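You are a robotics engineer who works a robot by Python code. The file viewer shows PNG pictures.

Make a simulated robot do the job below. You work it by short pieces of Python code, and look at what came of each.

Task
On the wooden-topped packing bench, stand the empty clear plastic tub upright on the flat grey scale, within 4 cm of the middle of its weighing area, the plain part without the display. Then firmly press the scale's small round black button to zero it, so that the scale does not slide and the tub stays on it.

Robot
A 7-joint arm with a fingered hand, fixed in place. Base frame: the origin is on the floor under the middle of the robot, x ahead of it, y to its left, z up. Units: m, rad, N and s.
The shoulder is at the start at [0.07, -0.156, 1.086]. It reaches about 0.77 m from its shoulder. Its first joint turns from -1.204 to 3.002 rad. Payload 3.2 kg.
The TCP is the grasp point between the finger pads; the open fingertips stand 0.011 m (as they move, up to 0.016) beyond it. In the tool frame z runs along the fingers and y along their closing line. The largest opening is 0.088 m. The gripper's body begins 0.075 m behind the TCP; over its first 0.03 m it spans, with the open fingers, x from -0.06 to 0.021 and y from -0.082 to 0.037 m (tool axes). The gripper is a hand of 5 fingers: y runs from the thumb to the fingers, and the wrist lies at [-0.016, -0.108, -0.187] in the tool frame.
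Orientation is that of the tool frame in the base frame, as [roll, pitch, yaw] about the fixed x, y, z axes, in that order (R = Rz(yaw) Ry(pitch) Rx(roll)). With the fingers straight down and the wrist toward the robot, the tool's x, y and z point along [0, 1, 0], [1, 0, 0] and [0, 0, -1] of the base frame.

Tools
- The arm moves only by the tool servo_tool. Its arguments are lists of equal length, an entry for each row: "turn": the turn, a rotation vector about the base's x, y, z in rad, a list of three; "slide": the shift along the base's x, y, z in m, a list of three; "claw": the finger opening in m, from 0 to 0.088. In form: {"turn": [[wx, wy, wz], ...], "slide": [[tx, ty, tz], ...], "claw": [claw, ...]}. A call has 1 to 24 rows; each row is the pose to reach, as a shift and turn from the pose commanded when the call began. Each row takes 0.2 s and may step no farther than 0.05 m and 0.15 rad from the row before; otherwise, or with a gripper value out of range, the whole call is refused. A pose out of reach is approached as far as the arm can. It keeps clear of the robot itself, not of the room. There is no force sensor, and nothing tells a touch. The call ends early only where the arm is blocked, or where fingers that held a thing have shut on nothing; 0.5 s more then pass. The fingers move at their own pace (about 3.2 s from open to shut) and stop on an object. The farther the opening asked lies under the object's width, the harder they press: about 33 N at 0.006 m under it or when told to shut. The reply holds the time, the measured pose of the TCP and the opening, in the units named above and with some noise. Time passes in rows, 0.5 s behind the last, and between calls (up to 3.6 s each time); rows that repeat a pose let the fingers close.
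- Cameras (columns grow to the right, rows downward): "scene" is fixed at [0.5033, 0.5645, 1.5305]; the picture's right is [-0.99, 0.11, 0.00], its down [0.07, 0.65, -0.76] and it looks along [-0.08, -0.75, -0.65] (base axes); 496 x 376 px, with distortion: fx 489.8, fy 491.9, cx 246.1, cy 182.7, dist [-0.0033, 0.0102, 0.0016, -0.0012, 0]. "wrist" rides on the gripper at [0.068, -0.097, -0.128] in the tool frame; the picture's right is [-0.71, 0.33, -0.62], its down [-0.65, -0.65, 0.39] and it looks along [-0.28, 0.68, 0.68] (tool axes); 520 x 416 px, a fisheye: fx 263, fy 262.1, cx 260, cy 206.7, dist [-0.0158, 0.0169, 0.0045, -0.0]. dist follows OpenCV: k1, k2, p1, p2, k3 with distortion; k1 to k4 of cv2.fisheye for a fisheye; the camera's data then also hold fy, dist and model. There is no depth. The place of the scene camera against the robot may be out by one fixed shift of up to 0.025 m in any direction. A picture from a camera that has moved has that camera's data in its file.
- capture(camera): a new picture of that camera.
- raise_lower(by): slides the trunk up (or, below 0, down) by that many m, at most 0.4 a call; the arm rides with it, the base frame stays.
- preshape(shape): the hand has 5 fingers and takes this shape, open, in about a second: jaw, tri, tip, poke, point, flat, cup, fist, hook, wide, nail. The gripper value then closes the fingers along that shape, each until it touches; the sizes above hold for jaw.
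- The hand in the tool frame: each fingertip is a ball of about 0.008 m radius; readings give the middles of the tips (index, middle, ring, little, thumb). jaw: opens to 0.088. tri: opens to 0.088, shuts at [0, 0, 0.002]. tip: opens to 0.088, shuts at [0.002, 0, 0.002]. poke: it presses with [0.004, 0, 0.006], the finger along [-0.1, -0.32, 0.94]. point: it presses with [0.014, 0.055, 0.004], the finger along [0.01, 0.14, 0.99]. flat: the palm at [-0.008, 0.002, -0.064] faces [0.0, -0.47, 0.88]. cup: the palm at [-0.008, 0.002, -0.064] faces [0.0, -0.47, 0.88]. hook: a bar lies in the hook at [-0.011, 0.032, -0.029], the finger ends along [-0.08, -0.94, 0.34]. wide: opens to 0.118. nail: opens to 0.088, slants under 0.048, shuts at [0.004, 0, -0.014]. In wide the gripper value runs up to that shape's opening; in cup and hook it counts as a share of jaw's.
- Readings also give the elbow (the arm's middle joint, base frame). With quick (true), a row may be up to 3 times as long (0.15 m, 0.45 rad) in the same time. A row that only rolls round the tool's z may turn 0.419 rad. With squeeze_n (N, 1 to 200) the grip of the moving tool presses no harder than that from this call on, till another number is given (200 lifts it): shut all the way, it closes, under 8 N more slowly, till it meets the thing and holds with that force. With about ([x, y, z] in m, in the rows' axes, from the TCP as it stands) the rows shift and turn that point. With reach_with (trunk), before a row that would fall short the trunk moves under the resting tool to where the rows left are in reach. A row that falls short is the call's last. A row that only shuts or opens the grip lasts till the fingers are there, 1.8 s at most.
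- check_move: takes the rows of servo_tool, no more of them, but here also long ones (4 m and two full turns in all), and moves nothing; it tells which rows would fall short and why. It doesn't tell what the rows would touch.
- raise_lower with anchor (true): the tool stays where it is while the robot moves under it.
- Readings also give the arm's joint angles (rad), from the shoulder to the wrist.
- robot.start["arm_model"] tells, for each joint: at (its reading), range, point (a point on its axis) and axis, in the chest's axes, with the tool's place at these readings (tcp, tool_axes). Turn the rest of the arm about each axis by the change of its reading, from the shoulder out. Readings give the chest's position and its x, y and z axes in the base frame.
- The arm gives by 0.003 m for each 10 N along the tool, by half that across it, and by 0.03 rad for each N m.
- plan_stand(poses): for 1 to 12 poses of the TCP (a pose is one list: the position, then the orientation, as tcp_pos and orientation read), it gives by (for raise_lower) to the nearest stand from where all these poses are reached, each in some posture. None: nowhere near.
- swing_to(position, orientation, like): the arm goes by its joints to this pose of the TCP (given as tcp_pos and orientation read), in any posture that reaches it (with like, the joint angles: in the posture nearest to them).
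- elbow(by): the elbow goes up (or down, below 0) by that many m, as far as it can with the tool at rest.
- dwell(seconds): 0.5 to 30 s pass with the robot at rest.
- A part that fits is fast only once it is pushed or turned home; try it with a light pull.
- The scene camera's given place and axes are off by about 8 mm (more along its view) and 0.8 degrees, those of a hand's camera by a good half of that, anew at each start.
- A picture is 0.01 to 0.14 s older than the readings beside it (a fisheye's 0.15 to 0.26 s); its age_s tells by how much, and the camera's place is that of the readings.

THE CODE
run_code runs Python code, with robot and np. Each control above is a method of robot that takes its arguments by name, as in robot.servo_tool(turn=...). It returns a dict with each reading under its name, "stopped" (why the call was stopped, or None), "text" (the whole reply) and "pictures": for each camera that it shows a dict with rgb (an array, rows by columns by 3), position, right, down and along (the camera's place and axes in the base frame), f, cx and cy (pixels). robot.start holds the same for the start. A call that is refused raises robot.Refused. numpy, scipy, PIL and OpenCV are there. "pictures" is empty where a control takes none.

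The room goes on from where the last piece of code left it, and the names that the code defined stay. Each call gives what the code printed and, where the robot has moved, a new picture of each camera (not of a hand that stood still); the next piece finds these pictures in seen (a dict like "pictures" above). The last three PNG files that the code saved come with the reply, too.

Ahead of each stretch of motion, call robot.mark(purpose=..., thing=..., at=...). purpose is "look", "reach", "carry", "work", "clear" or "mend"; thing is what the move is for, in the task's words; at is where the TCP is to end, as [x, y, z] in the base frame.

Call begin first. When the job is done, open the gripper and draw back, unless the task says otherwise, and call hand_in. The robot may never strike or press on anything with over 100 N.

Request:
begin()

```text
The code runs in /workdir/runs/start0.
t: 0.0
tcp_pos: [0.3021, 0.1852, 1.1906]
orientation: [3.141, 0.001, 1.571]
opening: 0.0879
shape: jaw
fingertips: [[0.009, 0.0501, -0.001], [-0.0101, 0.0514, 0.0033], [-0.028, 0.0511, -0.0012], [-0.0467, 0.047, -0.0197], [0.0001, -0.0529, 0.002]]
joint angles: [2.559, -0.023, 1.751, 1.424, 1.892, 1.78, -1.63]
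elbow: [0.2028, -0.1212, 1.2978]
trunk travel left (down, up): [-0.711, 0.129]
chest position: [0.0005, -0.0001, 1.0846]
chest axes: [[1.0, 0.0, -0.0002], [0.0, 1.0, 0.0001], [0.0002, -0.0001, 1.0]]
at 0 s; pictures: scene, wrist
```

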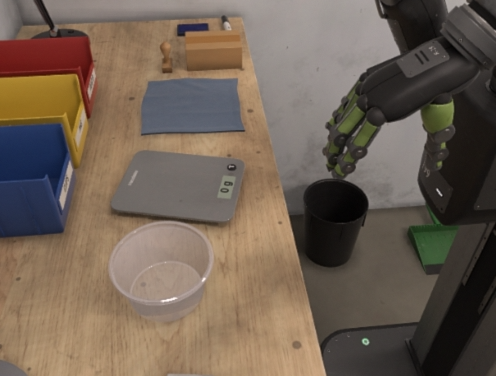

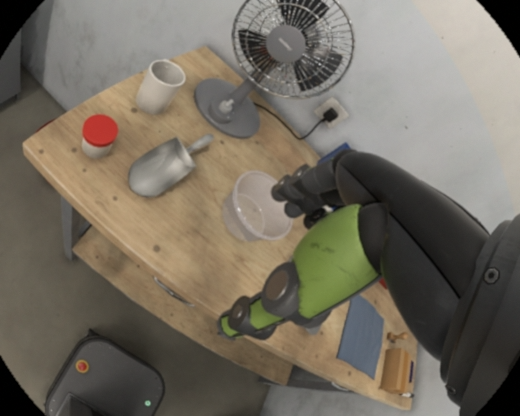

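```python
import cv2, numpy as np
from PIL import Image
S=robot.start
for k,v in S.items():
    if k!='pictures': print(k,v)
for c,p in S['pictures'].items():
    print(c,{k:v for k,v in p.items() if k!='rgb'})
    Image.fromarray(p['rgb']).resize((p['rgb'].shape[1]*3,p['rgb'].shape[0]*3),Image.LANCZOS).save(f'{c}0.png')
```

```text
stopped None
text t: 0.0
tcp_pos: [0.3021, 0.1852, 1.1906]
orientation: [3.141, 0.001, 1.571]
opening: 0.0879
shape: jaw
fingertips: [[0.009, 0.0501, -0.001], [-0.0101, 0.0514, 0.0033], [-0.028, 0.0511, -0.0012], [-0.0467, 0.047, -0.0197], [0.0001, -0.0529, 0.002]]
joint angles: [2.559, -0.023, 1.751, 1.424, 1.892, 1.78, -1.63]
elbow: [0.2028, -0.1212, 1.2978]
trunk travel left (down, up): [-0.711, 0.129]
chest position: [0.0005, -0.0001, 1.0846]
chest axes: [[1.0, 0.0, -0.0002], [0.0, 1.0, 0.0001], [0.0002, -0.0001, 1.0]]
t 0.0
tcp_pos [0.3021, 0.1852, 1.1906]
orientation [3.141, 0.001, 1.571]
opening 0.0879
shape jaw
fingertips [[0.009, 0.0501, -0.001], [-0.0101, 0.0514, 0.0033], [-0.028, 0.0511, -0.0012], [-0.0467, 0.047, -0.0197], [0.0001, -0.0529, 0.002]]
joint angles [2.559, -0.023, 1.751, 1.424, 1.892, 1.78, -1.63]
elbow [0.2028, -0.1212, 1.2978]
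trunk travel left (down, up) [-0.711, 0.129]
chest position [0.0005, -0.0001, 1.0846]
chest axes [[1.0, 0.0, -0.0002], [0.0, 1.0, 0.0001], [0.0002, -0.0001, 1.0]]
arm_model {'at': [2.55935, -0.02234, 1.74987, 1.42384, 1.89281, 1.77936, -1.63066], 'range': [[-1.15192, 2.96706], [-0.40143, 2.56563], [-2.56563, 2.56563], [0.03491, 2.51327], [-2.86234, 2.86234], [-2.00713, 2.00713], [-3.00197, 3.00197]], 'point': [[0.0698, -0.0899, 0.0003], [0.0698, -0.1556, 0.0003], [0.1108, -0.1539, 0.0625], [0.2018, -0.1223, 0.2101], [0.2102, -0.0312, 0.2524], [0.194, 0.1696, 0.2937], [0.2271, 0.1697, 0.2498]], 'axis': [[0.0, -1.0, 0.0001], [0.8353, -0.0001, -0.5497], [0.5496, 0.0224, 0.8351], [-0.8198, -0.178, 0.5443], [-0.0786, 0.9764, 0.2009], [-0.7975, 0.0593, -0.6004], [0.6015, 0.0008, -0.7989]], 'slides': [False, False, False, False, False, False, False], 'tcp': [0.3017, 0.186, 0.1069], 'tool_axes': [[-0.0008, 1.0, 0.0003], [1.0, 0.0008, -0.0004], [-0.0004, 0.0003, -1.0]]}
scene {'position': array([0.5033, 0.5645, 1.5305]), 'right': array([-0.9945,  0.1052,  0.    ]), 'down': array([ 0.0687,  0.6496, -0.7572]), 'along': array([-0.0796, -0.753 , -0.6532]), 'f': 489.8, 'cx': 246.1, 'cy': 182.7, 'fy': 491.9, 'dist': array([-0.0033,  0.0102,  0.0016, -0.0012,  0.    ]), 'model': 'radial', 'age_s': 0.034}
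wrist {'position': array([0.2055, 0.2527, 1.3176]), 'right': array([ 0.3333, -0.7068,  0.6239]), 'down': array([-0.6529, -0.6504, -0.3881]), 'along': array([ 0.6802, -0.278 , -0.6783]), 'f': 263.0, 'cx': 260.0, 'cy': 206.7, 'fy': 262.1, 'dist': array([-0.0158,  0.0169,  0.0045, -0.    ]), 'model': 'fisheye', 'age_s': 0.232}
at 0 s; pictures: scene0.png, wrist0.png
```

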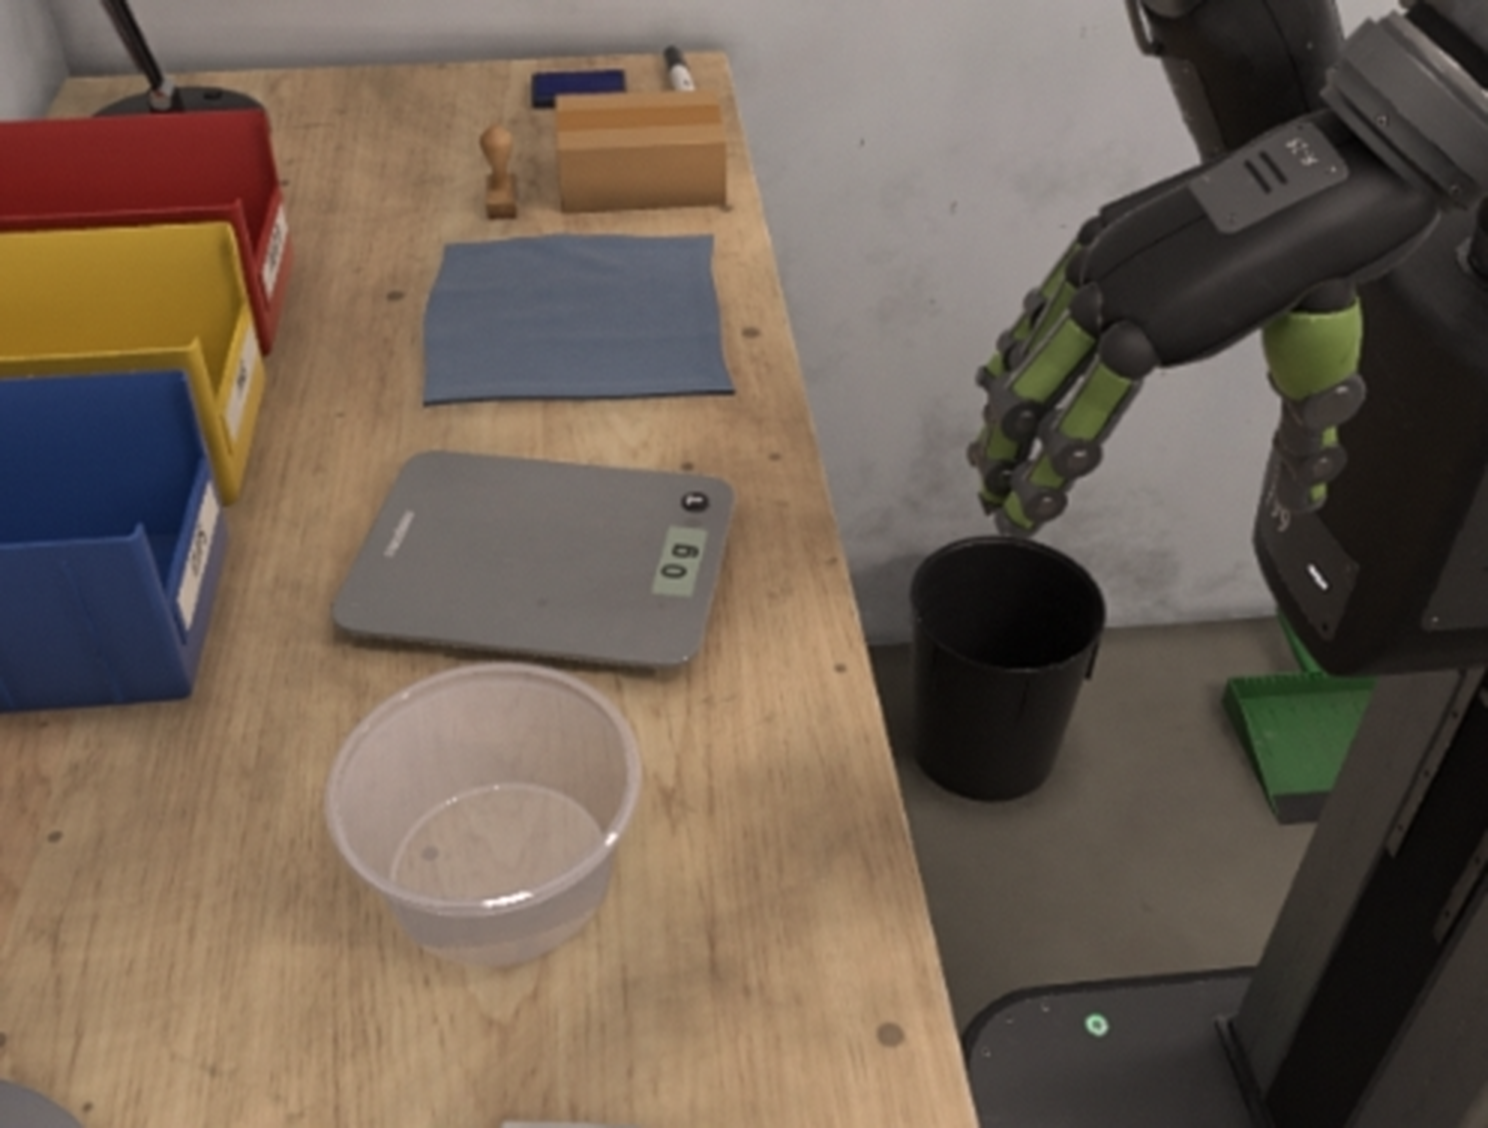

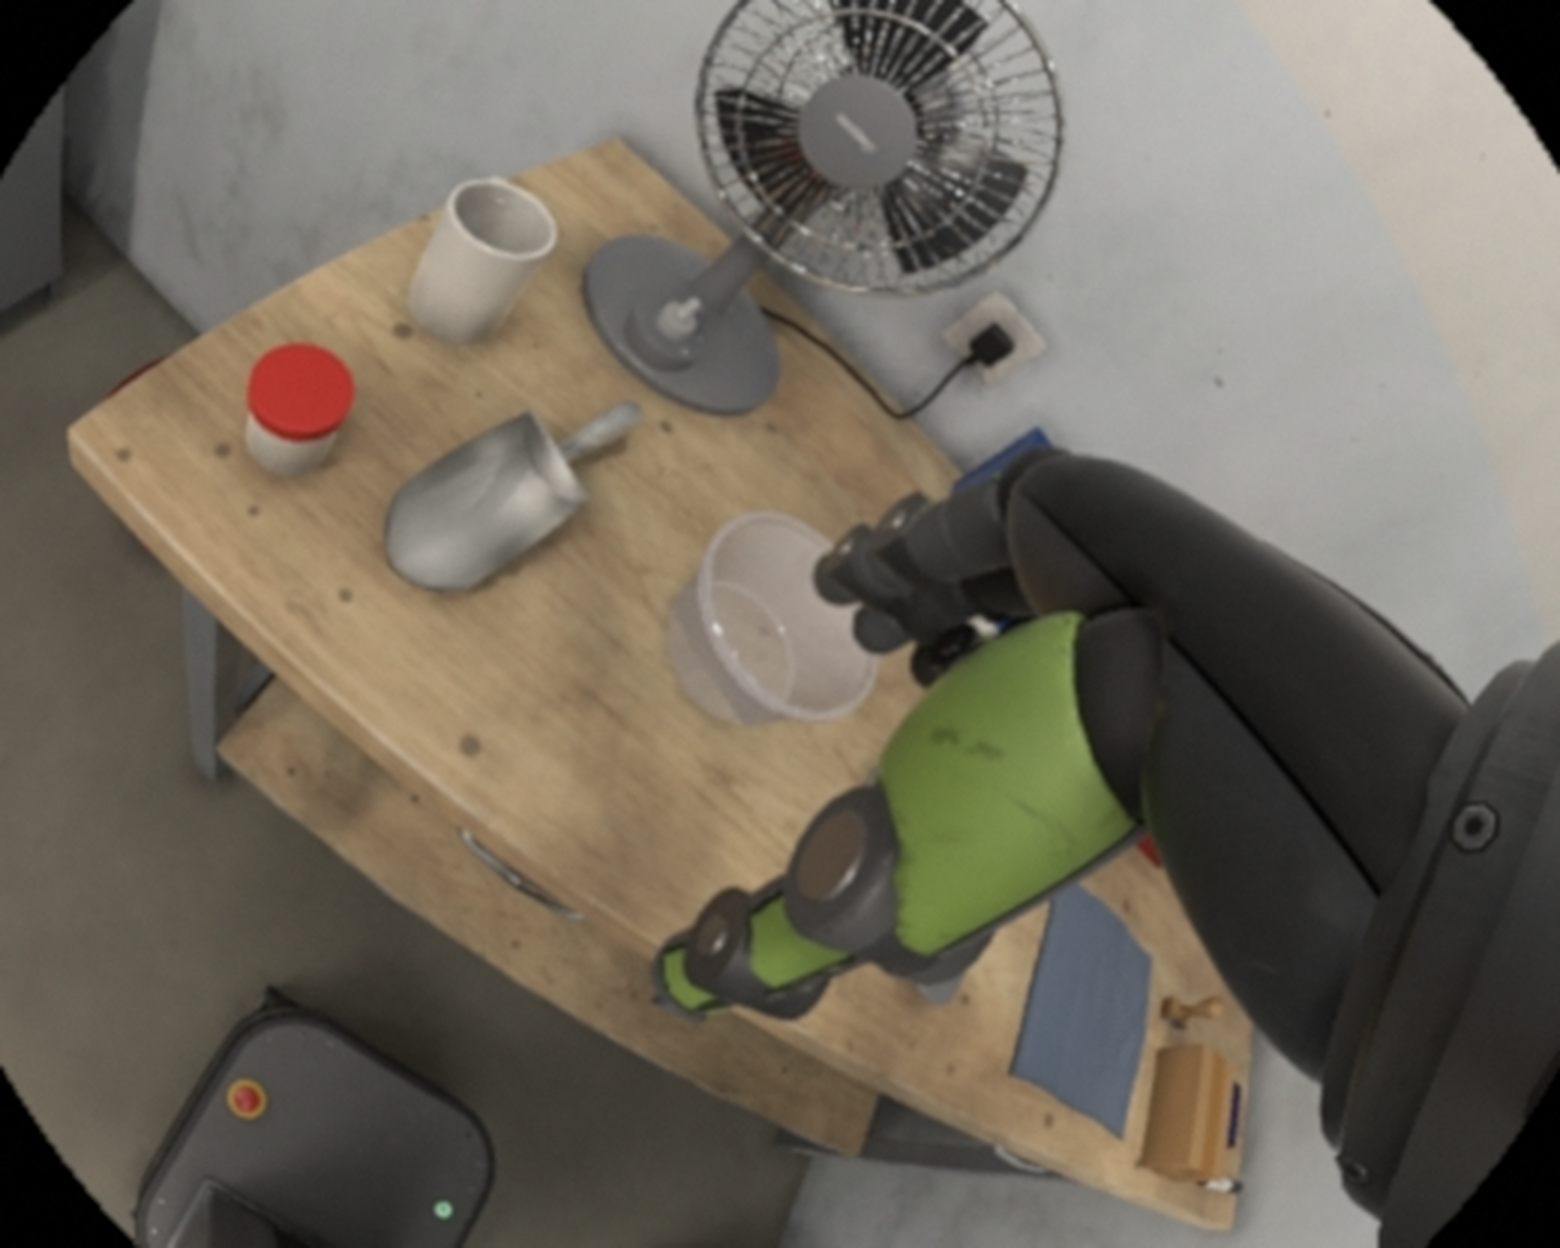

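```python
from scipy.spatial.transform import Rotation as Rot
from scipy.optimize import least_squares
def K(p): return np.array([[p['f'],0,p['cx']],[0,p['fy'],p['cy']],[0,0,1.]])
def Rc(p):
    M=np.array([p['right'],p['down'],p['along']]).T
    u,_,vt=np.linalg.svd(M); return u@vt
def ray(p,uv):
    uv=np.array(uv,float).reshape(-1,1,2)
    if p['model']=='fisheye': n=cv2.fisheye.undistortPoints(uv,K(p),np.array(p['dist'],float))
    else: n=cv2.undistortPoints(uv,K(p),np.array(p['dist'],float))
    n=n.reshape(-1,2); d=np.c_[n,np.ones(len(n))]@Rc(p).T
    return d/np.linalg.norm(d,axis=1)[:,None]
def proj(p,X):
    X=np.array(X,float).reshape(-1,3); c=(X-p['position'])@Rc(p)
    if p['model']=='fisheye':
        r=np.hypot(c[:,0],c[:,1]); th=np.arctan2(r,c[:,2]); k=p['dist']
        td=th*(1+k[0]*th**2+k[1]*th**4+k[2]*th**6+k[3]*th**8)
        return np.c_[p['f']*td*c[:,0]/r+p['cx'],p['fy']*td*c[:,1]/r+p['cy']]
    return cv2.projectPoints(c,np.zeros(3),np.zeros(3),K(p),np.array(p['dist'],float))[0].reshape(-1,2)
def onz(p,uv,z):
    d=ray(p,uv); t=(z-p['position'][2])/d[:,2]; return p['position']+d*t[:,None]
def tri(obs):
    A=np.zeros((3,3));b=np.zeros(3);L=[]
    for p,uv in obs:
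        d=ray(p,uv)[0];M=np.eye(3)-np.outer(d,d);A+=M;b+=M@p['position'];L.append((M,p['position']))
    X=np.linalg.solve(A,b); return X,[np.linalg.norm(M@(X-o)) for M,o in L]
def avg(cam,n=6):
    ps=[robot.capture(camera=cam)['pictures'][cam] for i in range(n)]
    p=dict(ps[-1]); p['rgb']=np.mean([q['rgb'].astype(float) for q in ps],0).round().astype(np.uint8)
    for k in ['position','right','down','along']: p[k]=np.mean([q[k] for q in ps],0)
    return p
def crop(p,box,s,name,pts=None,gain=None):
    x0,y0,x1,y1=box
    im=p['rgb'][y0:y1,x0:x1]
    if gain: 
        f=im.astype(float); lo,hi=np.percentile(f,0.5),np.percentile(f,99.5); im=np.clip((f-lo)/(hi-lo)*255,0,255).astype(np.uint8)
    im=cv2.resize(im,None,fx=s,fy=s,interpolation=cv2.INTER_CUBIC).copy()
    if pts is not None:
        for (u,v) in np.array(pts).reshape(-1,2):
            cv2.circle(im,(int(round((u-x0+.5)*s-.5)),int(round((v-y0+.5)*s-.5))),2,(255,0,0),-1)
    Image.fromarray(im).save(name)
def u3(a,s=3,o=(0,0)): return (np.array(a,float)+.5)/s-.5+np.array(o)
s0=avg('scene');w0=avg('wrist')
pairs=[((890,1034),(470,745)),((430,853),(763,630)),((733,391),(1012,1074)),((713,236),(1121,1136)),((444,243),(1151,963)),((750,332),(1048,1120)),((687,466),(965,998)),((774,456),(951,1070)),((1097,1024),(444,1209))]
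np.set_printoptions(precision=4,suppress=True)
for a,b in pairs: print(tri([(s0,u3(a)),(w0,u3(b))]))
R0=Rot.from_euler('xyz',S['orientation']).as_matrix()
tips=np.array(S['fingertips'])@R0.T+S['tcp_pos']
crop(s0,(90,135,270,335),7,'a.png')
crop(s0,(300,20,496,200),6,'b.png',proj(s0,tips))
crop(w0,(190,140,350,360),6,'c.png',proj(w0,tips))
```

```text
(array([0.388 , 0.2085, 0.908 ]), [np.float64(0.00997915693418054), np.float64(0.009979156934180446)])
(array([0.6086, 0.0833, 0.9067]), [np.float64(0.011410650679570136), np.float64(0.011410650679570233)])
(array([ 0.4129, -0.3138,  0.9047]), [np.float64(0.012655653860970523), np.float64(0.012655653860970598)])
(array([ 0.4091, -0.5313,  0.9083]), [np.float64(0.015686384867404365), np.float64(0.015686384867404184)])
(array([ 0.6357, -0.5618,  0.8985]), [np.float64(0.015351989972336895), np.float64(0.015351989972336931)])
(array([ 0.3917, -0.3945,  0.9007]), [np.float64(0.014390859658350555), np.float64(0.014390859658350507)])
(array([ 0.4526, -0.2274,  0.9048]), [np.float64(0.013058690420110234), np.float64(0.013058690420110156)])
(array([ 0.3909, -0.2383,  0.9005]), [np.float64(0.012918465820666513), np.float64(0.012918465820666542)])
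(array([ 0.0939, -0.1209,  0.3287]), [np.float64(0.011969531212692551), np.float64(0.011969531212692577)])
at 0 s; pictures: a.png, b.png, c.png
```

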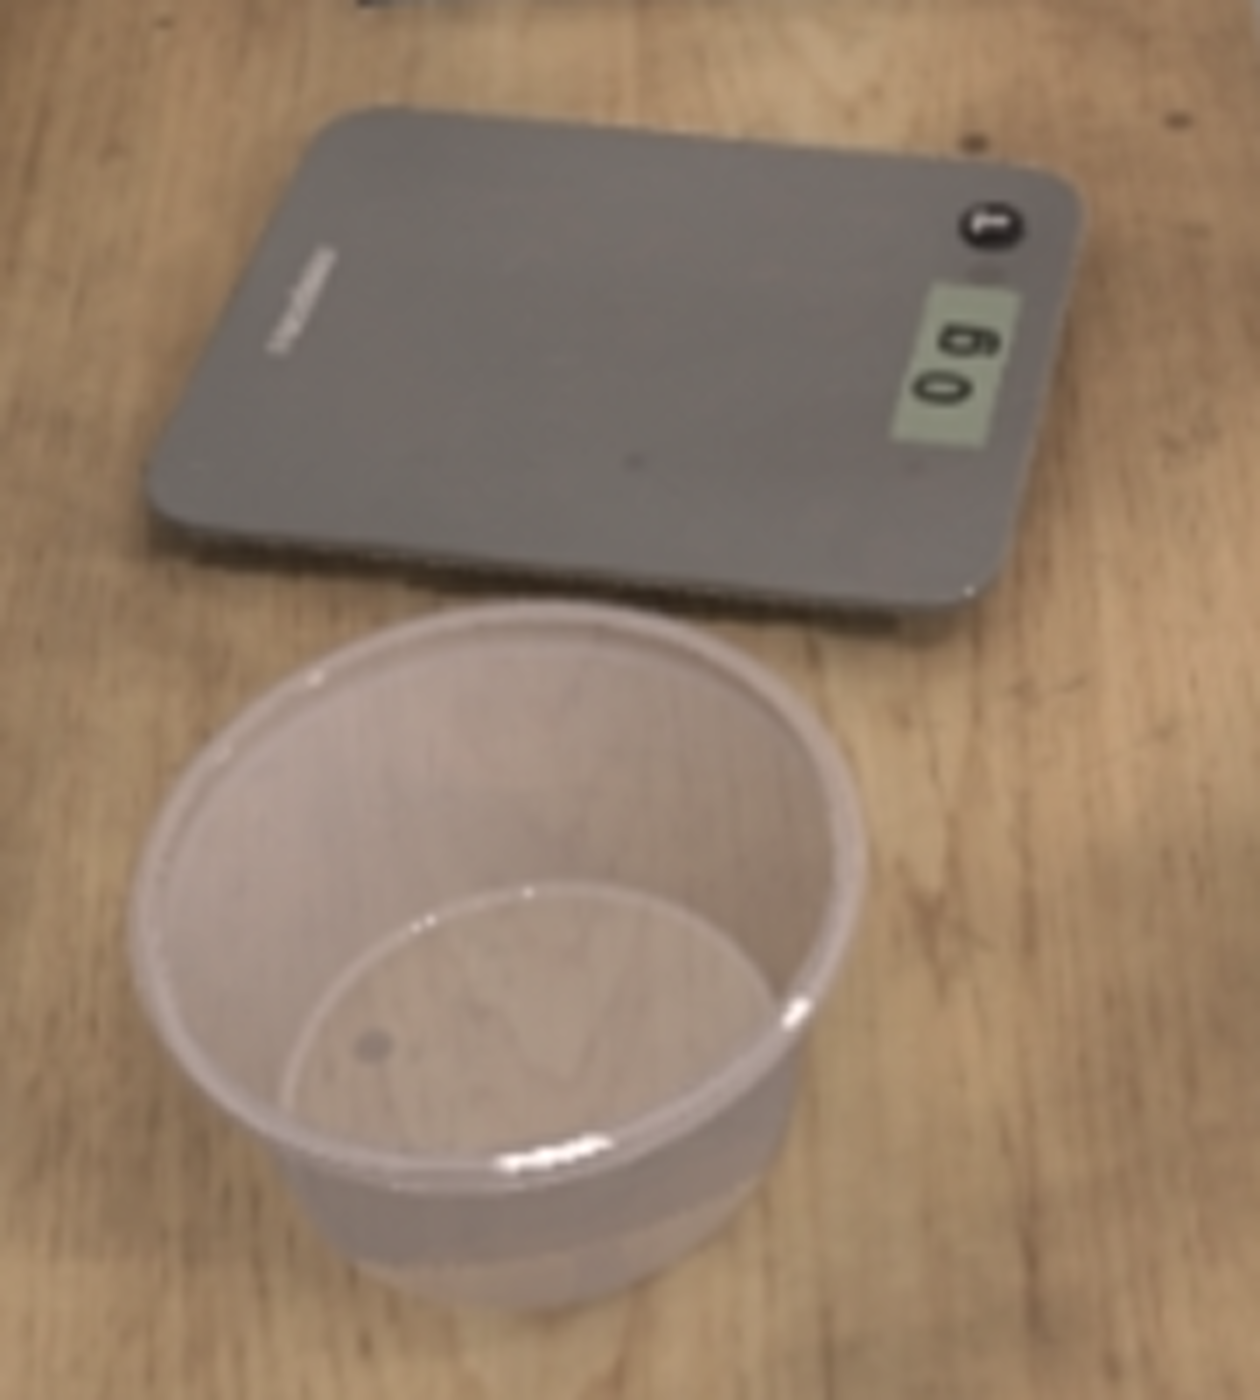

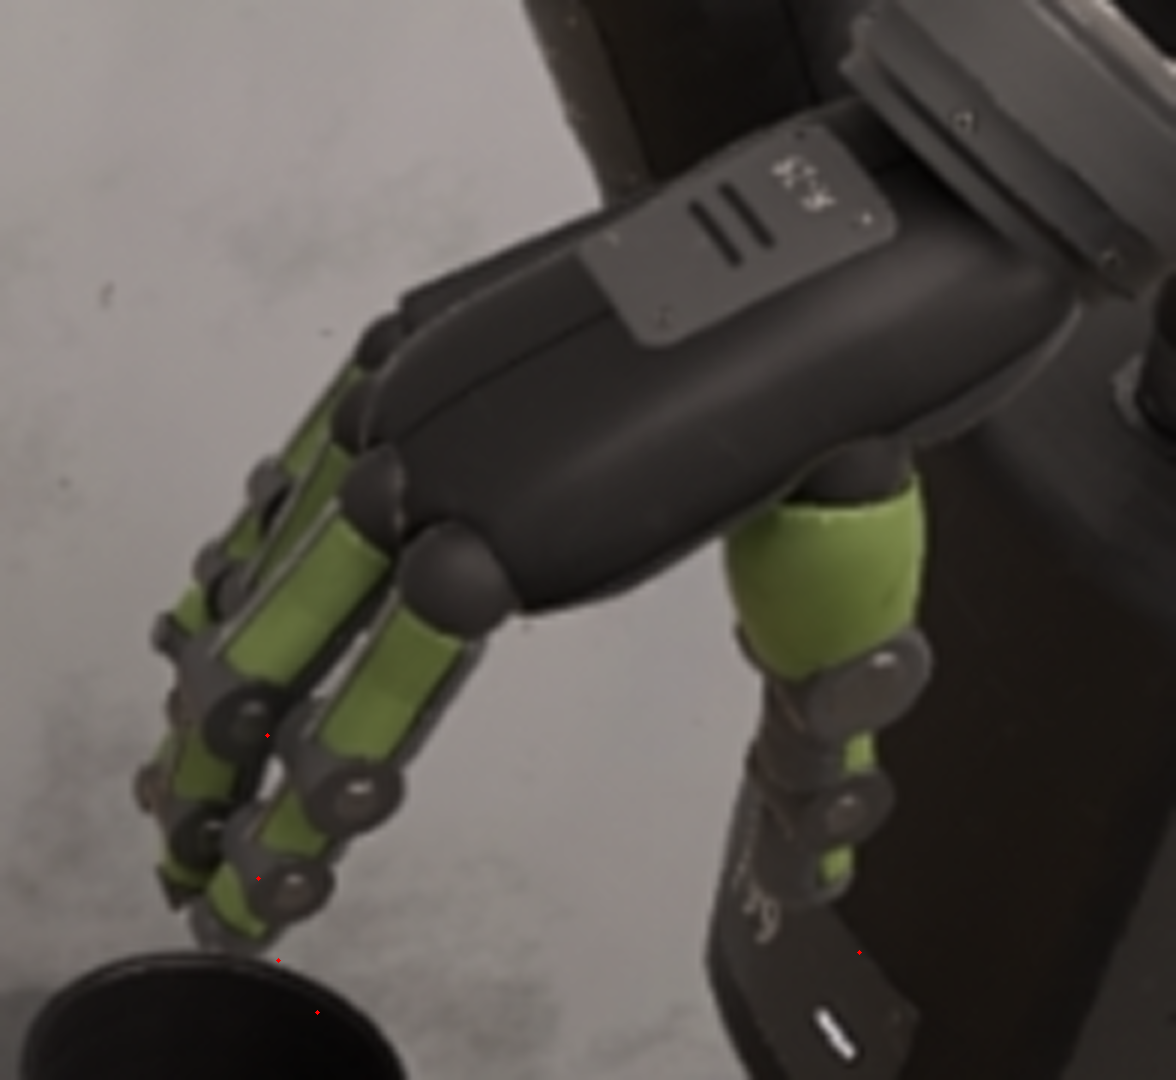

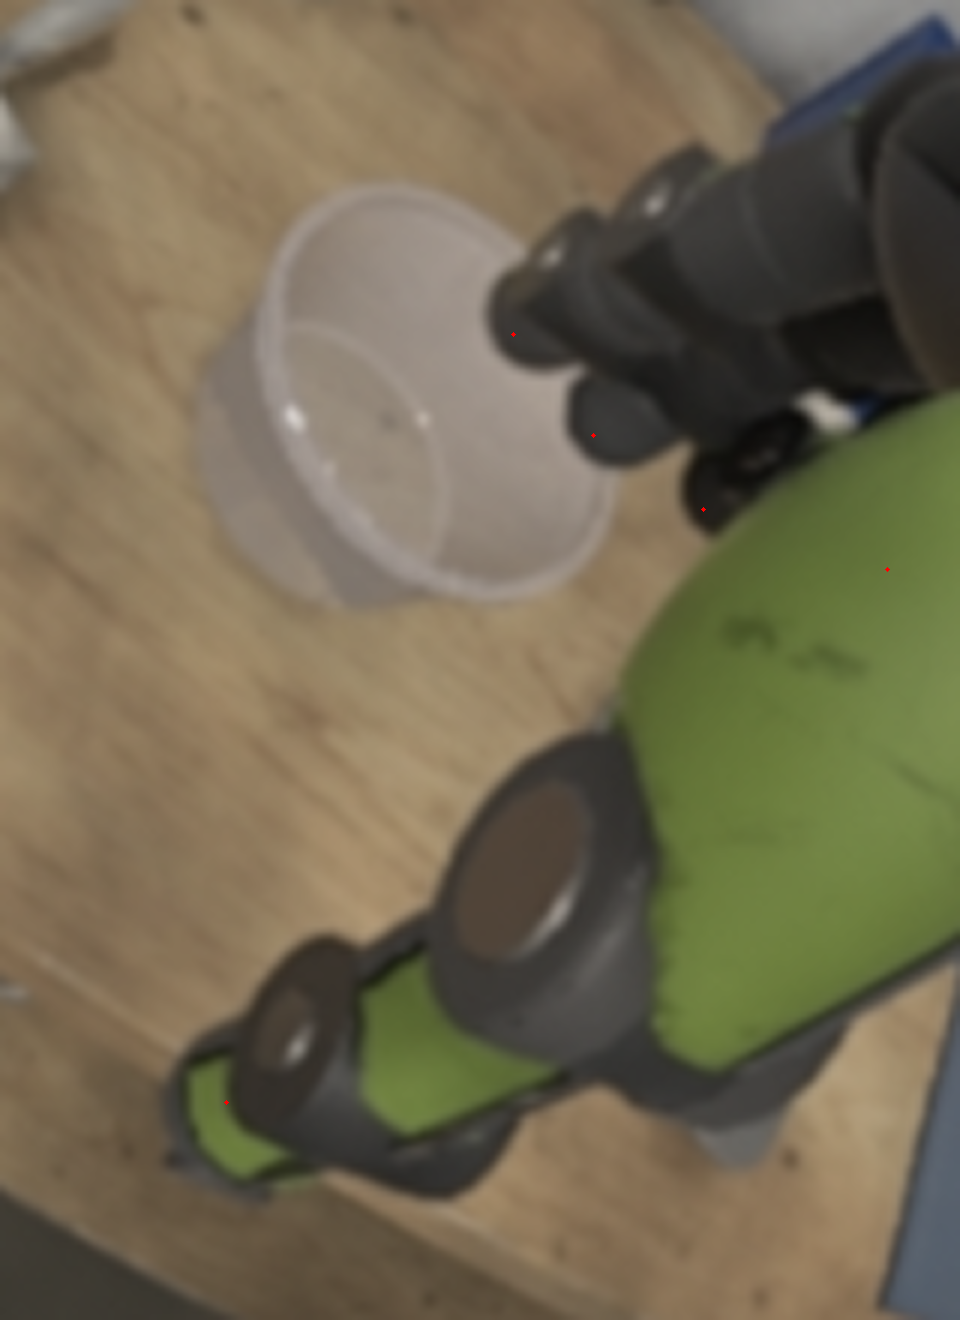

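```python
def pose(r): return np.array(r['tcp_pos']),Rot.from_euler('xyz',r['orientation']).as_matrix()
def corr(p,x):
    # x: 3 shift + 3 rot in camera frame
    R=Rc(p); q=dict(p); q['position']=p['position']+R@x[:3]
    R2=R@Rot.from_rotvec(x[3:6]).as_matrix()
    q['right'],q['down'],q['along']=R2.T
    return q
def circ(c,r,n=360):
    a=np.linspace(0,2*np.pi,n,endpoint=False); return np.c_[c[0]+r*np.cos(a),c[1]+r*np.sin(a),np.full(n,c[2])]
def cres(p,uv,c,r):
    X=onz(p,uv,c[2]); d=X-np.array(c); d/=np.linalg.norm(d,axis=1)[:,None]
    t=np.c_[-d[:,1],d[:,0],d[:,2]*0]
    P=proj(p,np.array(c)+r*d); T=proj(p,np.array(c)+r*d+1e-4*t)-P; T/=np.linalg.norm(T,axis=1)[:,None]
    e=np.array(uv)-P
    return e[:,0]*T[:,1]-e[:,1]*T[:,0]
rim_s=u3([(131,920),(150,835),(215,745),(315,672),(430,620),(560,598),(700,622),(800,700),(850,780),(866,860),(845,965),(780,1060),(690,1130),(580,1178),(460,1196),(340,1180),(220,1110),(160,1025)],7,(90,135))
bot_s=u3([(285,1090),(320,1010),(420,925),(528,891),(620,890),(700,918),(765,980),(370,1275),(450,1305),(530,1311),(620,1290),(700,1248),(760,1190)],7,(90,135))
rim_w=u3([(390,184),(320,203),(275,260),(256,340),(272,425),(320,510),(400,575),(490,602),(560,585),(605,530),(520,240),(460,200)],6,(190,140))
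bot_w=u3([(300,325),(360,348),(422,418),(445,490),(440,545),(300,597),(240,550),(205,480)],6,(190,140))
tip_s={0:(232,915),4:(815,865)}
tip_w={0:(535,318),1:(617,415),2:(730,485),4:(245,1110)}
tp=pairs[:8]
def res(x):
    s=corr(s0,x[:6]); w=corr(w0,x[6:12]); z=x[12]; cx,cy,zr,rr,rb=x[13:18]
    r=[x[:3]/.013,x[3:6]/.010,x[6:9]/.004,x[9:12]/.006]
    for a,b in tp:
        X=onz(s,u3(a),z); r.append((proj(w,X)[0]-u3(b))/.6)
    X,e=tri([(s,u3(pairs[8][0])),(w,u3(pairs[8][1]))]); r.append((proj(w,X)[0]-u3(pairs[8][1]))/.3)
    for i,a in tip_s.items(): r.append((proj(s,tips[i])[0]-u3(a,6,(300,20)))/1.5)
    for i,a in tip_w.items(): r.append((proj(w,tips[i])[0]-u3(a,6,(190,140)))/1.5)
    r+= [cres(s,rim_s,(cx,cy,zr),rr)/.7,cres(w,rim_w,(cx,cy,zr),rr)/.7,cres(s,bot_s,(cx,cy,z+.002),rb),cres(w,bot_w,(cx,cy,z+.002),rb)]
    return np.concatenate(r)
x0=np.r_[np.zeros(12),.9,.56,.1,.98,.08,.06]
o=least_squares(res,x0,x_scale=.01); x=o.x
sd=np.sqrt(np.diag(np.linalg.inv(o.jac.T@o.jac)))
print(x,sd,o.cost,o.fun.round(1),sep='\n')
sc=corr(s0,x[:6]); wc=corr(w0,x[6:12]); zt=x[12]
def ortho(p,z,x0=.3,x1=.9,y0=-.45,y1=.45,r=.001):
    xs=np.arange(x1,x0,-r); ys=np.arange(y1,y0,-r); X,Y=np.meshgrid(xs,ys,indexing='ij')
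    uv=proj(p,np.c_[X.ravel(),Y.ravel(),np.full(X.size,z)]).reshape(*X.shape,2).astype(np.float32)
    return cv2.remap(p['rgb'],uv[...,0],uv[...,1],cv2.INTER_CUBIC)
Image.fromarray(np.vstack([ortho(sc,zt),ortho(wc,zt)])).save('a.png')
for h in (.015,.02):
  print(h,onz(sc,u3([(992,226),(345,100),(1095,168),(990,605),(120,510),(932,282),(1022,290),(985,447),(892,438)],7,(90,135)),zt+h))
```

```text
[ 0.0166  0.0064  0.0139 -0.0197 -0.0018 -0.0033 -0.002   0.0009  0.005
 -0.0072 -0.0025 -0.0016  0.8994  0.559   0.1059  0.972   0.0743  0.0549]
[0.0031 0.0021 0.0064 0.0036 0.0049 0.0042 0.0009 0.001  0.0016 0.0042
 0.004  0.0039 0.005  0.0041 0.0025 0.004  0.0011 0.0009]
37.37758229586835
[ 1.3  0.5  1.1 -2.  -0.2 -0.3 -0.5  0.2  1.3 -1.2 -0.4 -0.3 -0.1  0.7
  0.7  0.8 -1.2  0.4 -0.   2.3  0.6 -1.8  0.3 -0.4  0.2  0.5 -0.  -1.4
 -0.1  0.   1.2  0.4 -1.3 -0.5  0.1 -0.5 -0.1  0.3 -0.2  0.9 -0.1 -0.5
  0.2 -0.3  0.3  0.9 -0.4 -1.9 -2.3  0.6  1.5  1.5  0.9  0.3 -0.2 -1.
 -1.2 -1.   0.9  2.1  0.1  1.3  1.4 -0.8 -1.8 -2.  -0.5  0.5  0.3 -0.3
 -2.  -1.3 -0.3 -0.1  0.3  0.5  0.2  0.3  0.6 -0.4 -0.2 -0.3 -0.  -0.2
 -0.5  0.3  0.  -0.1 -0.2 -0.2  0.1  0.1  0.7]
0.015 [[ 0.4407 -0.1551  0.9144]
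 [ 0.6194 -0.2289  0.9144]
 [ 0.4102 -0.1771  0.9144]
 [ 0.4524 -0.0138  0.9144]
 [ 0.665  -0.068   0.9144]
 [ 0.4585 -0.1336  0.9144]
 [ 0.4348 -0.1279  0.9144]
 [ 0.4493 -0.0688  0.9144]
 [ 0.4726 -0.0744  0.9144]]
0.02 [[ 0.4411 -0.1491  0.9194]
 [ 0.6183 -0.2224  0.9194]
 [ 0.4108 -0.171   0.9194]
 [ 0.4527 -0.009   0.9194]
 [ 0.6635 -0.0628  0.9194]
 [ 0.4587 -0.1278  0.9194]
 [ 0.4352 -0.1222  0.9194]
 [ 0.4496 -0.0635  0.9194]
 [ 0.4727 -0.0692  0.9194]]
at 0 s; pictures: a.png
```

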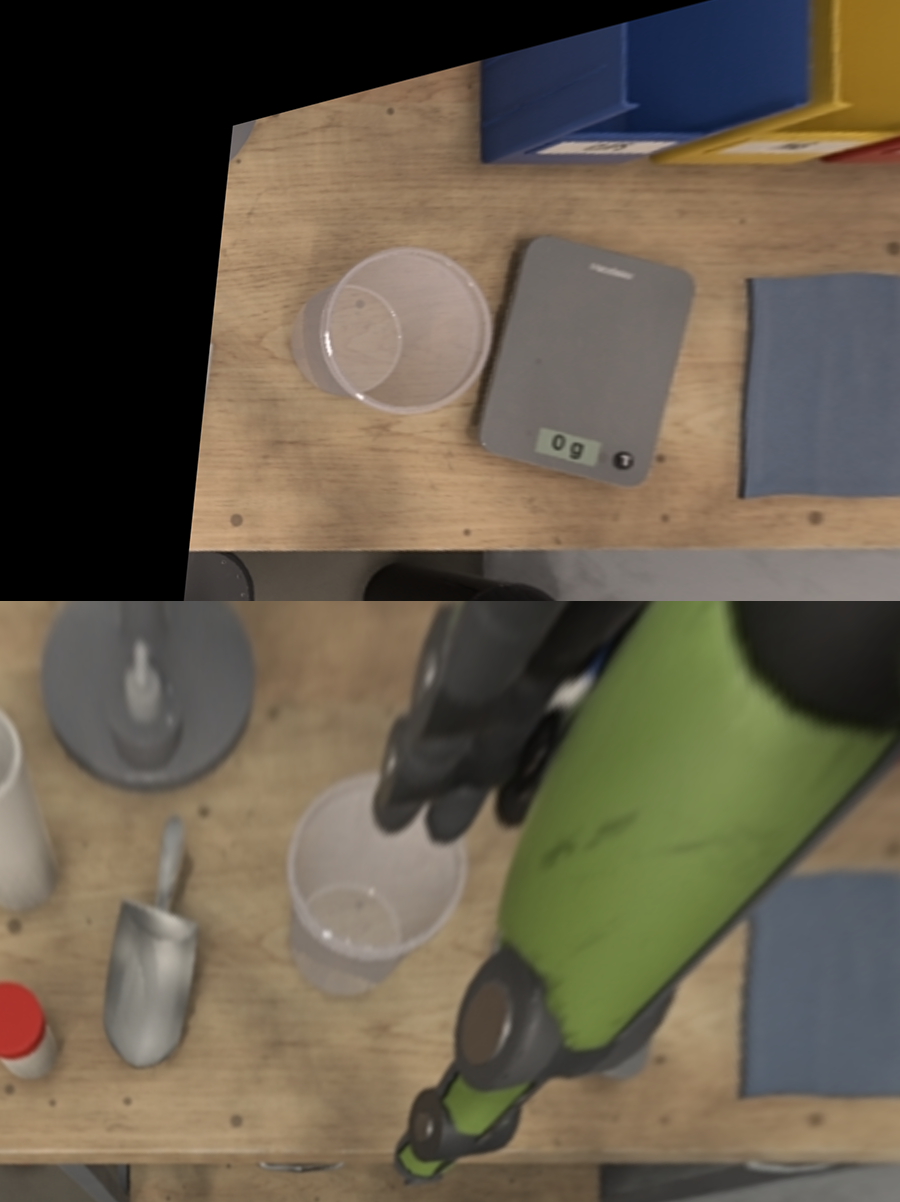

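```python
Rdown=np.array([[0,1,0],[1,0,0],[0,0,-1.]]).T
def Rt(tilt,yaw=0.): return Rot.from_euler('z',yaw).as_matrix()@Rot.from_euler('y',-tilt).as_matrix()@Rdown
cmd={'p':np.array(S['tcp_pos']),'R':R0.copy(),'c':0.088}
def ease(n):
    t=np.arange(1,n+1)/n; return t*t*(3-2*t)
def rows(p,R=None,c=None,n=8,via=()):
    p=np.array(p,float); R=cmd['R'] if R is None else R; c=cmd['c'] if c is None else c
    w=Rot.from_matrix(R@cmd['R'].T).as_rotvec()
    P=[cmd['p']]+[np.array(v,float) for v in via]+[p]
    def bez(t):
        Q=list(P)
        while len(Q)>1: Q=[a*(1-t)+b*t for a,b in zip(Q,Q[1:])]
        return Q[0]
    e=ease(n)
    return dict(turn=[(w*t).tolist() for t in e],slide=[(bez(t)-cmd['p']).tolist() for t in e],claw=[float(cmd['c']+(c-cmd['c'])*t) for t in e]),dict(p=p,R=R,c=c)
def go(*a,kw={},**k):
    r,new=rows(*a,**k); out=robot.servo_tool(**r,**kw); cmd.update(new); print(out['text']); return out
for P in ([.48,.106,1.02],[.493,.106,.95],[.49,-.125,.97]):
    print(robot.check_move(**rows(P,Rt(.22),.05,n=12)[0])['text'])
robot.mark(purpose='reach',thing='empty clear plastic tub',at=[0.493,0.106,0.95])
r=robot.preshape(shape='tri'); print(r['text'])
```

```text
every row is in reach
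fingertips at the last pose, as now bent (base frame): [[0.528, 0.116, 1.034], [0.531, 0.097, 1.03], [0.529, 0.079, 1.034], [0.521, 0.061, 1.051], [0.429, 0.107, 1.008]]
every row is in reach
fingertips at the last pose, as now bent (base frame): [[0.541, 0.116, 0.964], [0.544, 0.097, 0.96], [0.542, 0.079, 0.964], [0.534, 0.061, 0.981], [0.442, 0.107, 0.938]]
every row is in reach
fingertips at the last pose, as now bent (base frame): [[0.538, -0.115, 0.984], [0.541, -0.134, 0.98], [0.539, -0.152, 0.984], [0.531, -0.17, 1.001], [0.439, -0.124, 0.958]]
t: 0.9
tcp_pos: [0.302, 0.1852, 1.1906]
orientation: [3.141, 0.001, 1.571]
opening: 0.088
shape: tri
fingertips: [[0.0097, 0.0497, -0.0006], [-0.0101, 0.0514, 0.0033], [-0.0294, -0.0055, -0.0436], [-0.0422, -0.0068, -0.0475], [0.0001, -0.0529, 0.002]]
joint angles: [2.559, -0.023, 1.751, 1.424, 1.892, 1.78, -1.63]
elbow: [0.1995, -0.1223, 1.2942]
trunk travel left (down, up): [-0.711, 0.129]
chest position: [0.0005, -0.0001, 1.0846]
chest axes: [[1.0, 0.0, -0.0002], [0.0, 1.0, 0.0001], [0.0002, -0.0001, 1.0]]
at 1 s; pictures: scene, wrist
```

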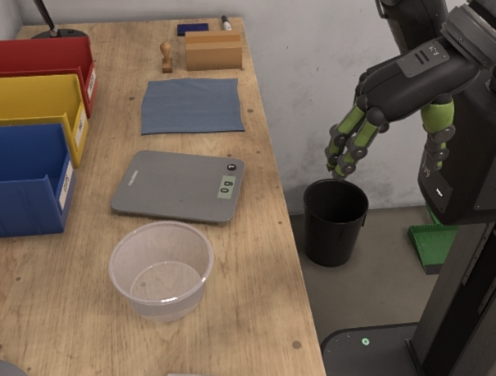

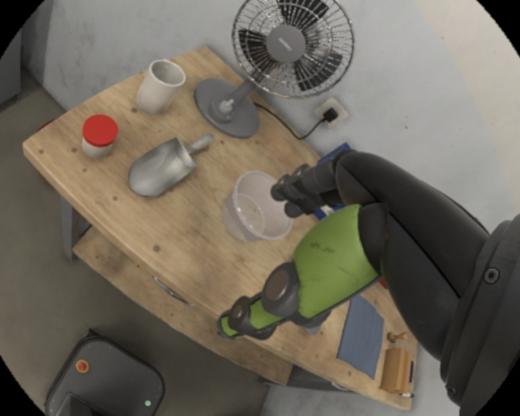

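```python
r1=go([.479,.106,1.012],Rt(.22),.044,n=11,via=[[.45,.12,1.13]])
s1=avg('scene');w1=avg('wrist')
p,R=pose(r1); tips1=np.array(r1['fingertips'])@R.T+p
C=np.vstack([circ((x[13],x[14],x[15]),x[16],40),circ((x[13],x[14],zt),x[17],40),tips1])
crop(s1,(90,110,310,335),6,'a.png',proj(corr(s1,x[:6]),C))
crop(w1,(100,60,400,380),4,'b.png',proj(corr(w1,x[6:12]),C))
```

```text
t: 4.2
tcp_pos: [0.4782, 0.1059, 1.013]
orientation: [2.924, 0.0, 1.576]
opening: 0.0449
shape: tri
fingertips: [[0.0091, 0.0298, 0.003], [-0.0091, 0.0287, 0.0032], [-0.028, -0.0048, -0.0467], [-0.0421, -0.0073, -0.053], [-0.0003, -0.0307, 0.0022]]
joint angles: [2.246, 0.286, 1.272, 1.894, 1.276, 1.299, -1.47]
elbow: [0.2676, -0.2006, 1.2329]
joints allow a turn about the tool's z of: [1.571, -1.047]
trunk travel left (down, up): [-0.711, 0.129]
chest position: [0.001, -0.0005, 1.0846]
chest axes: [[1.0, 0.0, -0.0006], [0.0, 1.0, 0.0005], [0.0006, -0.0005, 1.0]]
at 4 s; pictures: scene, wrist, a.png, b.png
```

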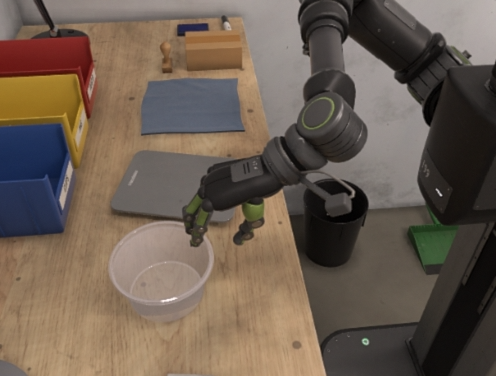

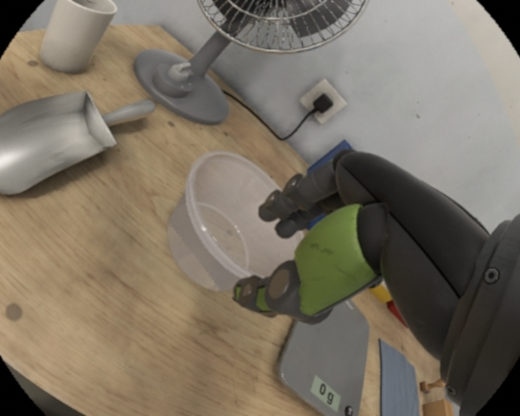

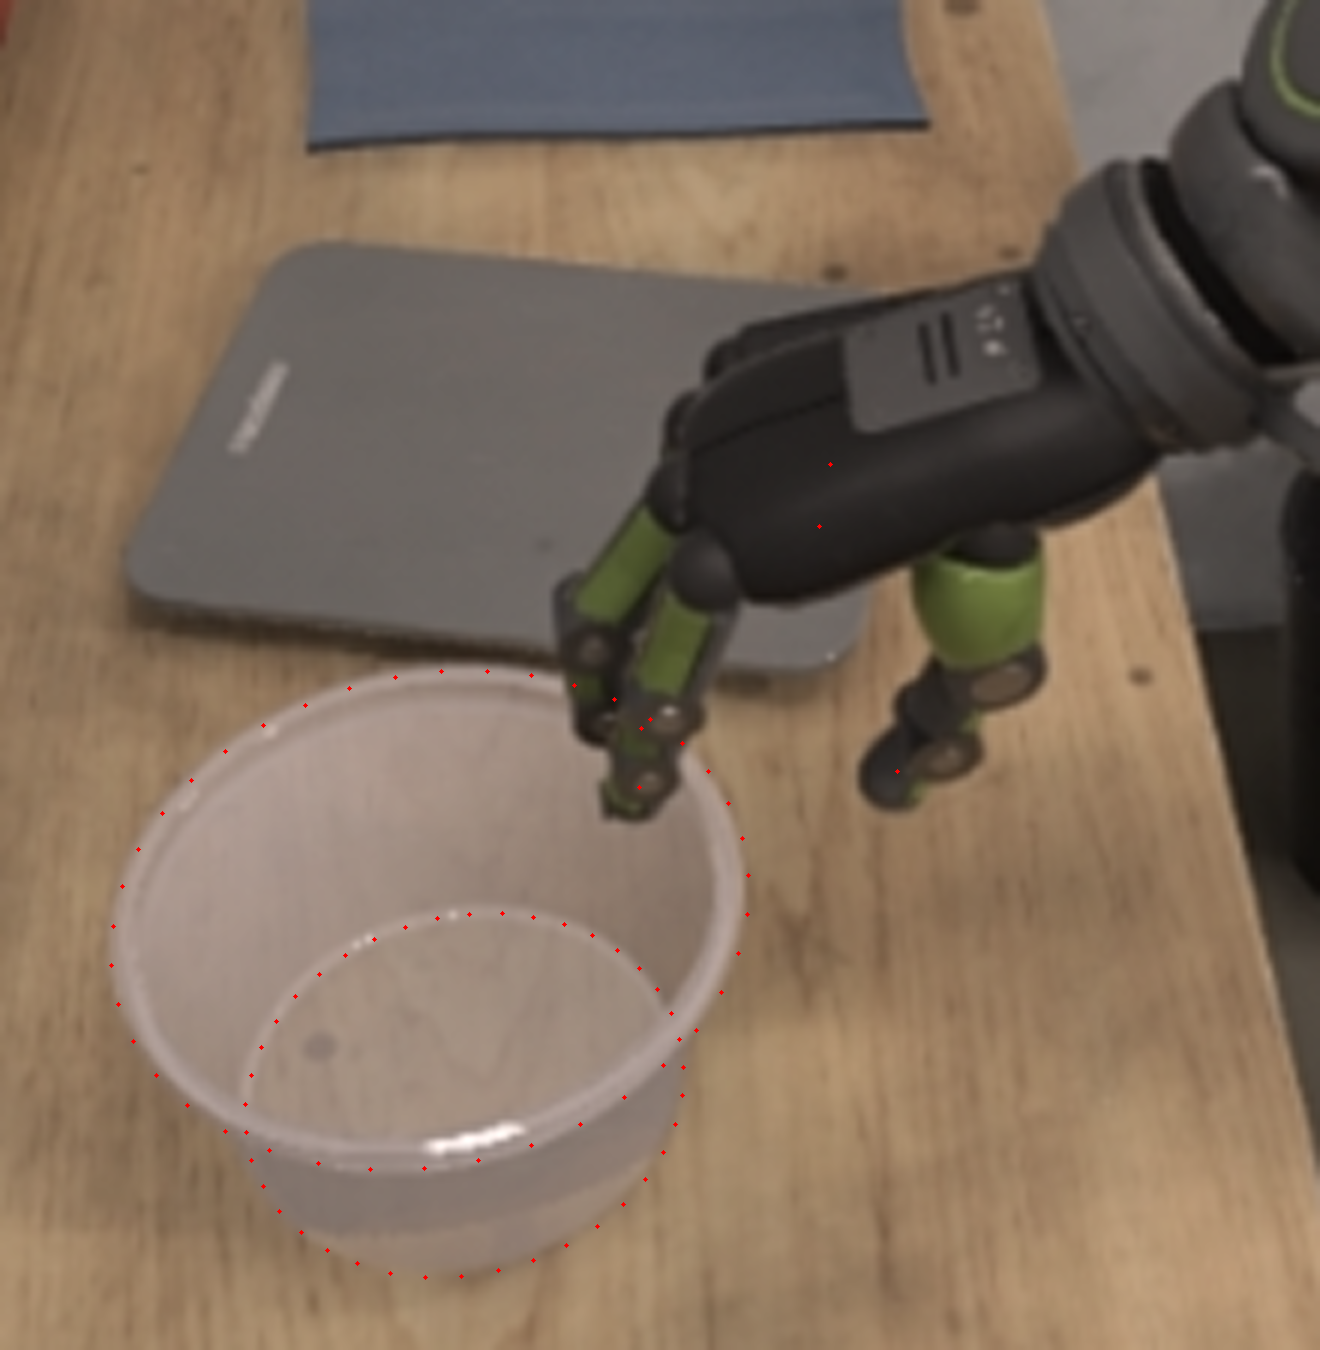

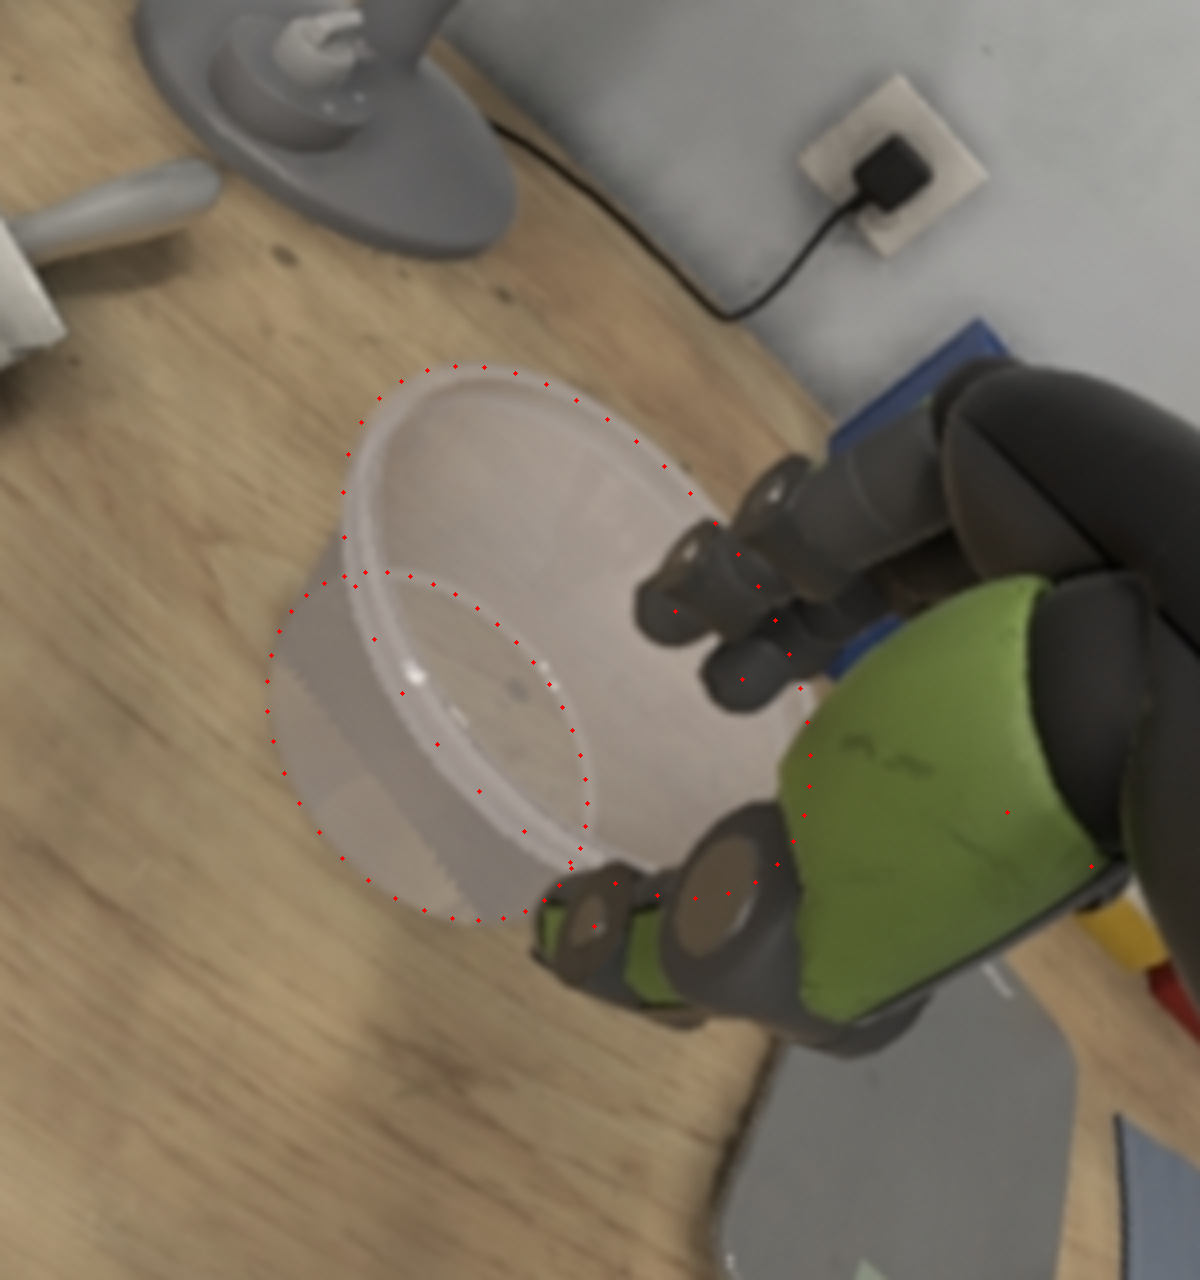

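```python
crop(w1,(265,290,400,416),9,'a.png')
crop(s0,(195,150,255,230),14,'b.png')
crop(w1,(0,280,60,340),10,'c.png')
```

```text
at 4 s; pictures: a.png, b.png, c.png
```

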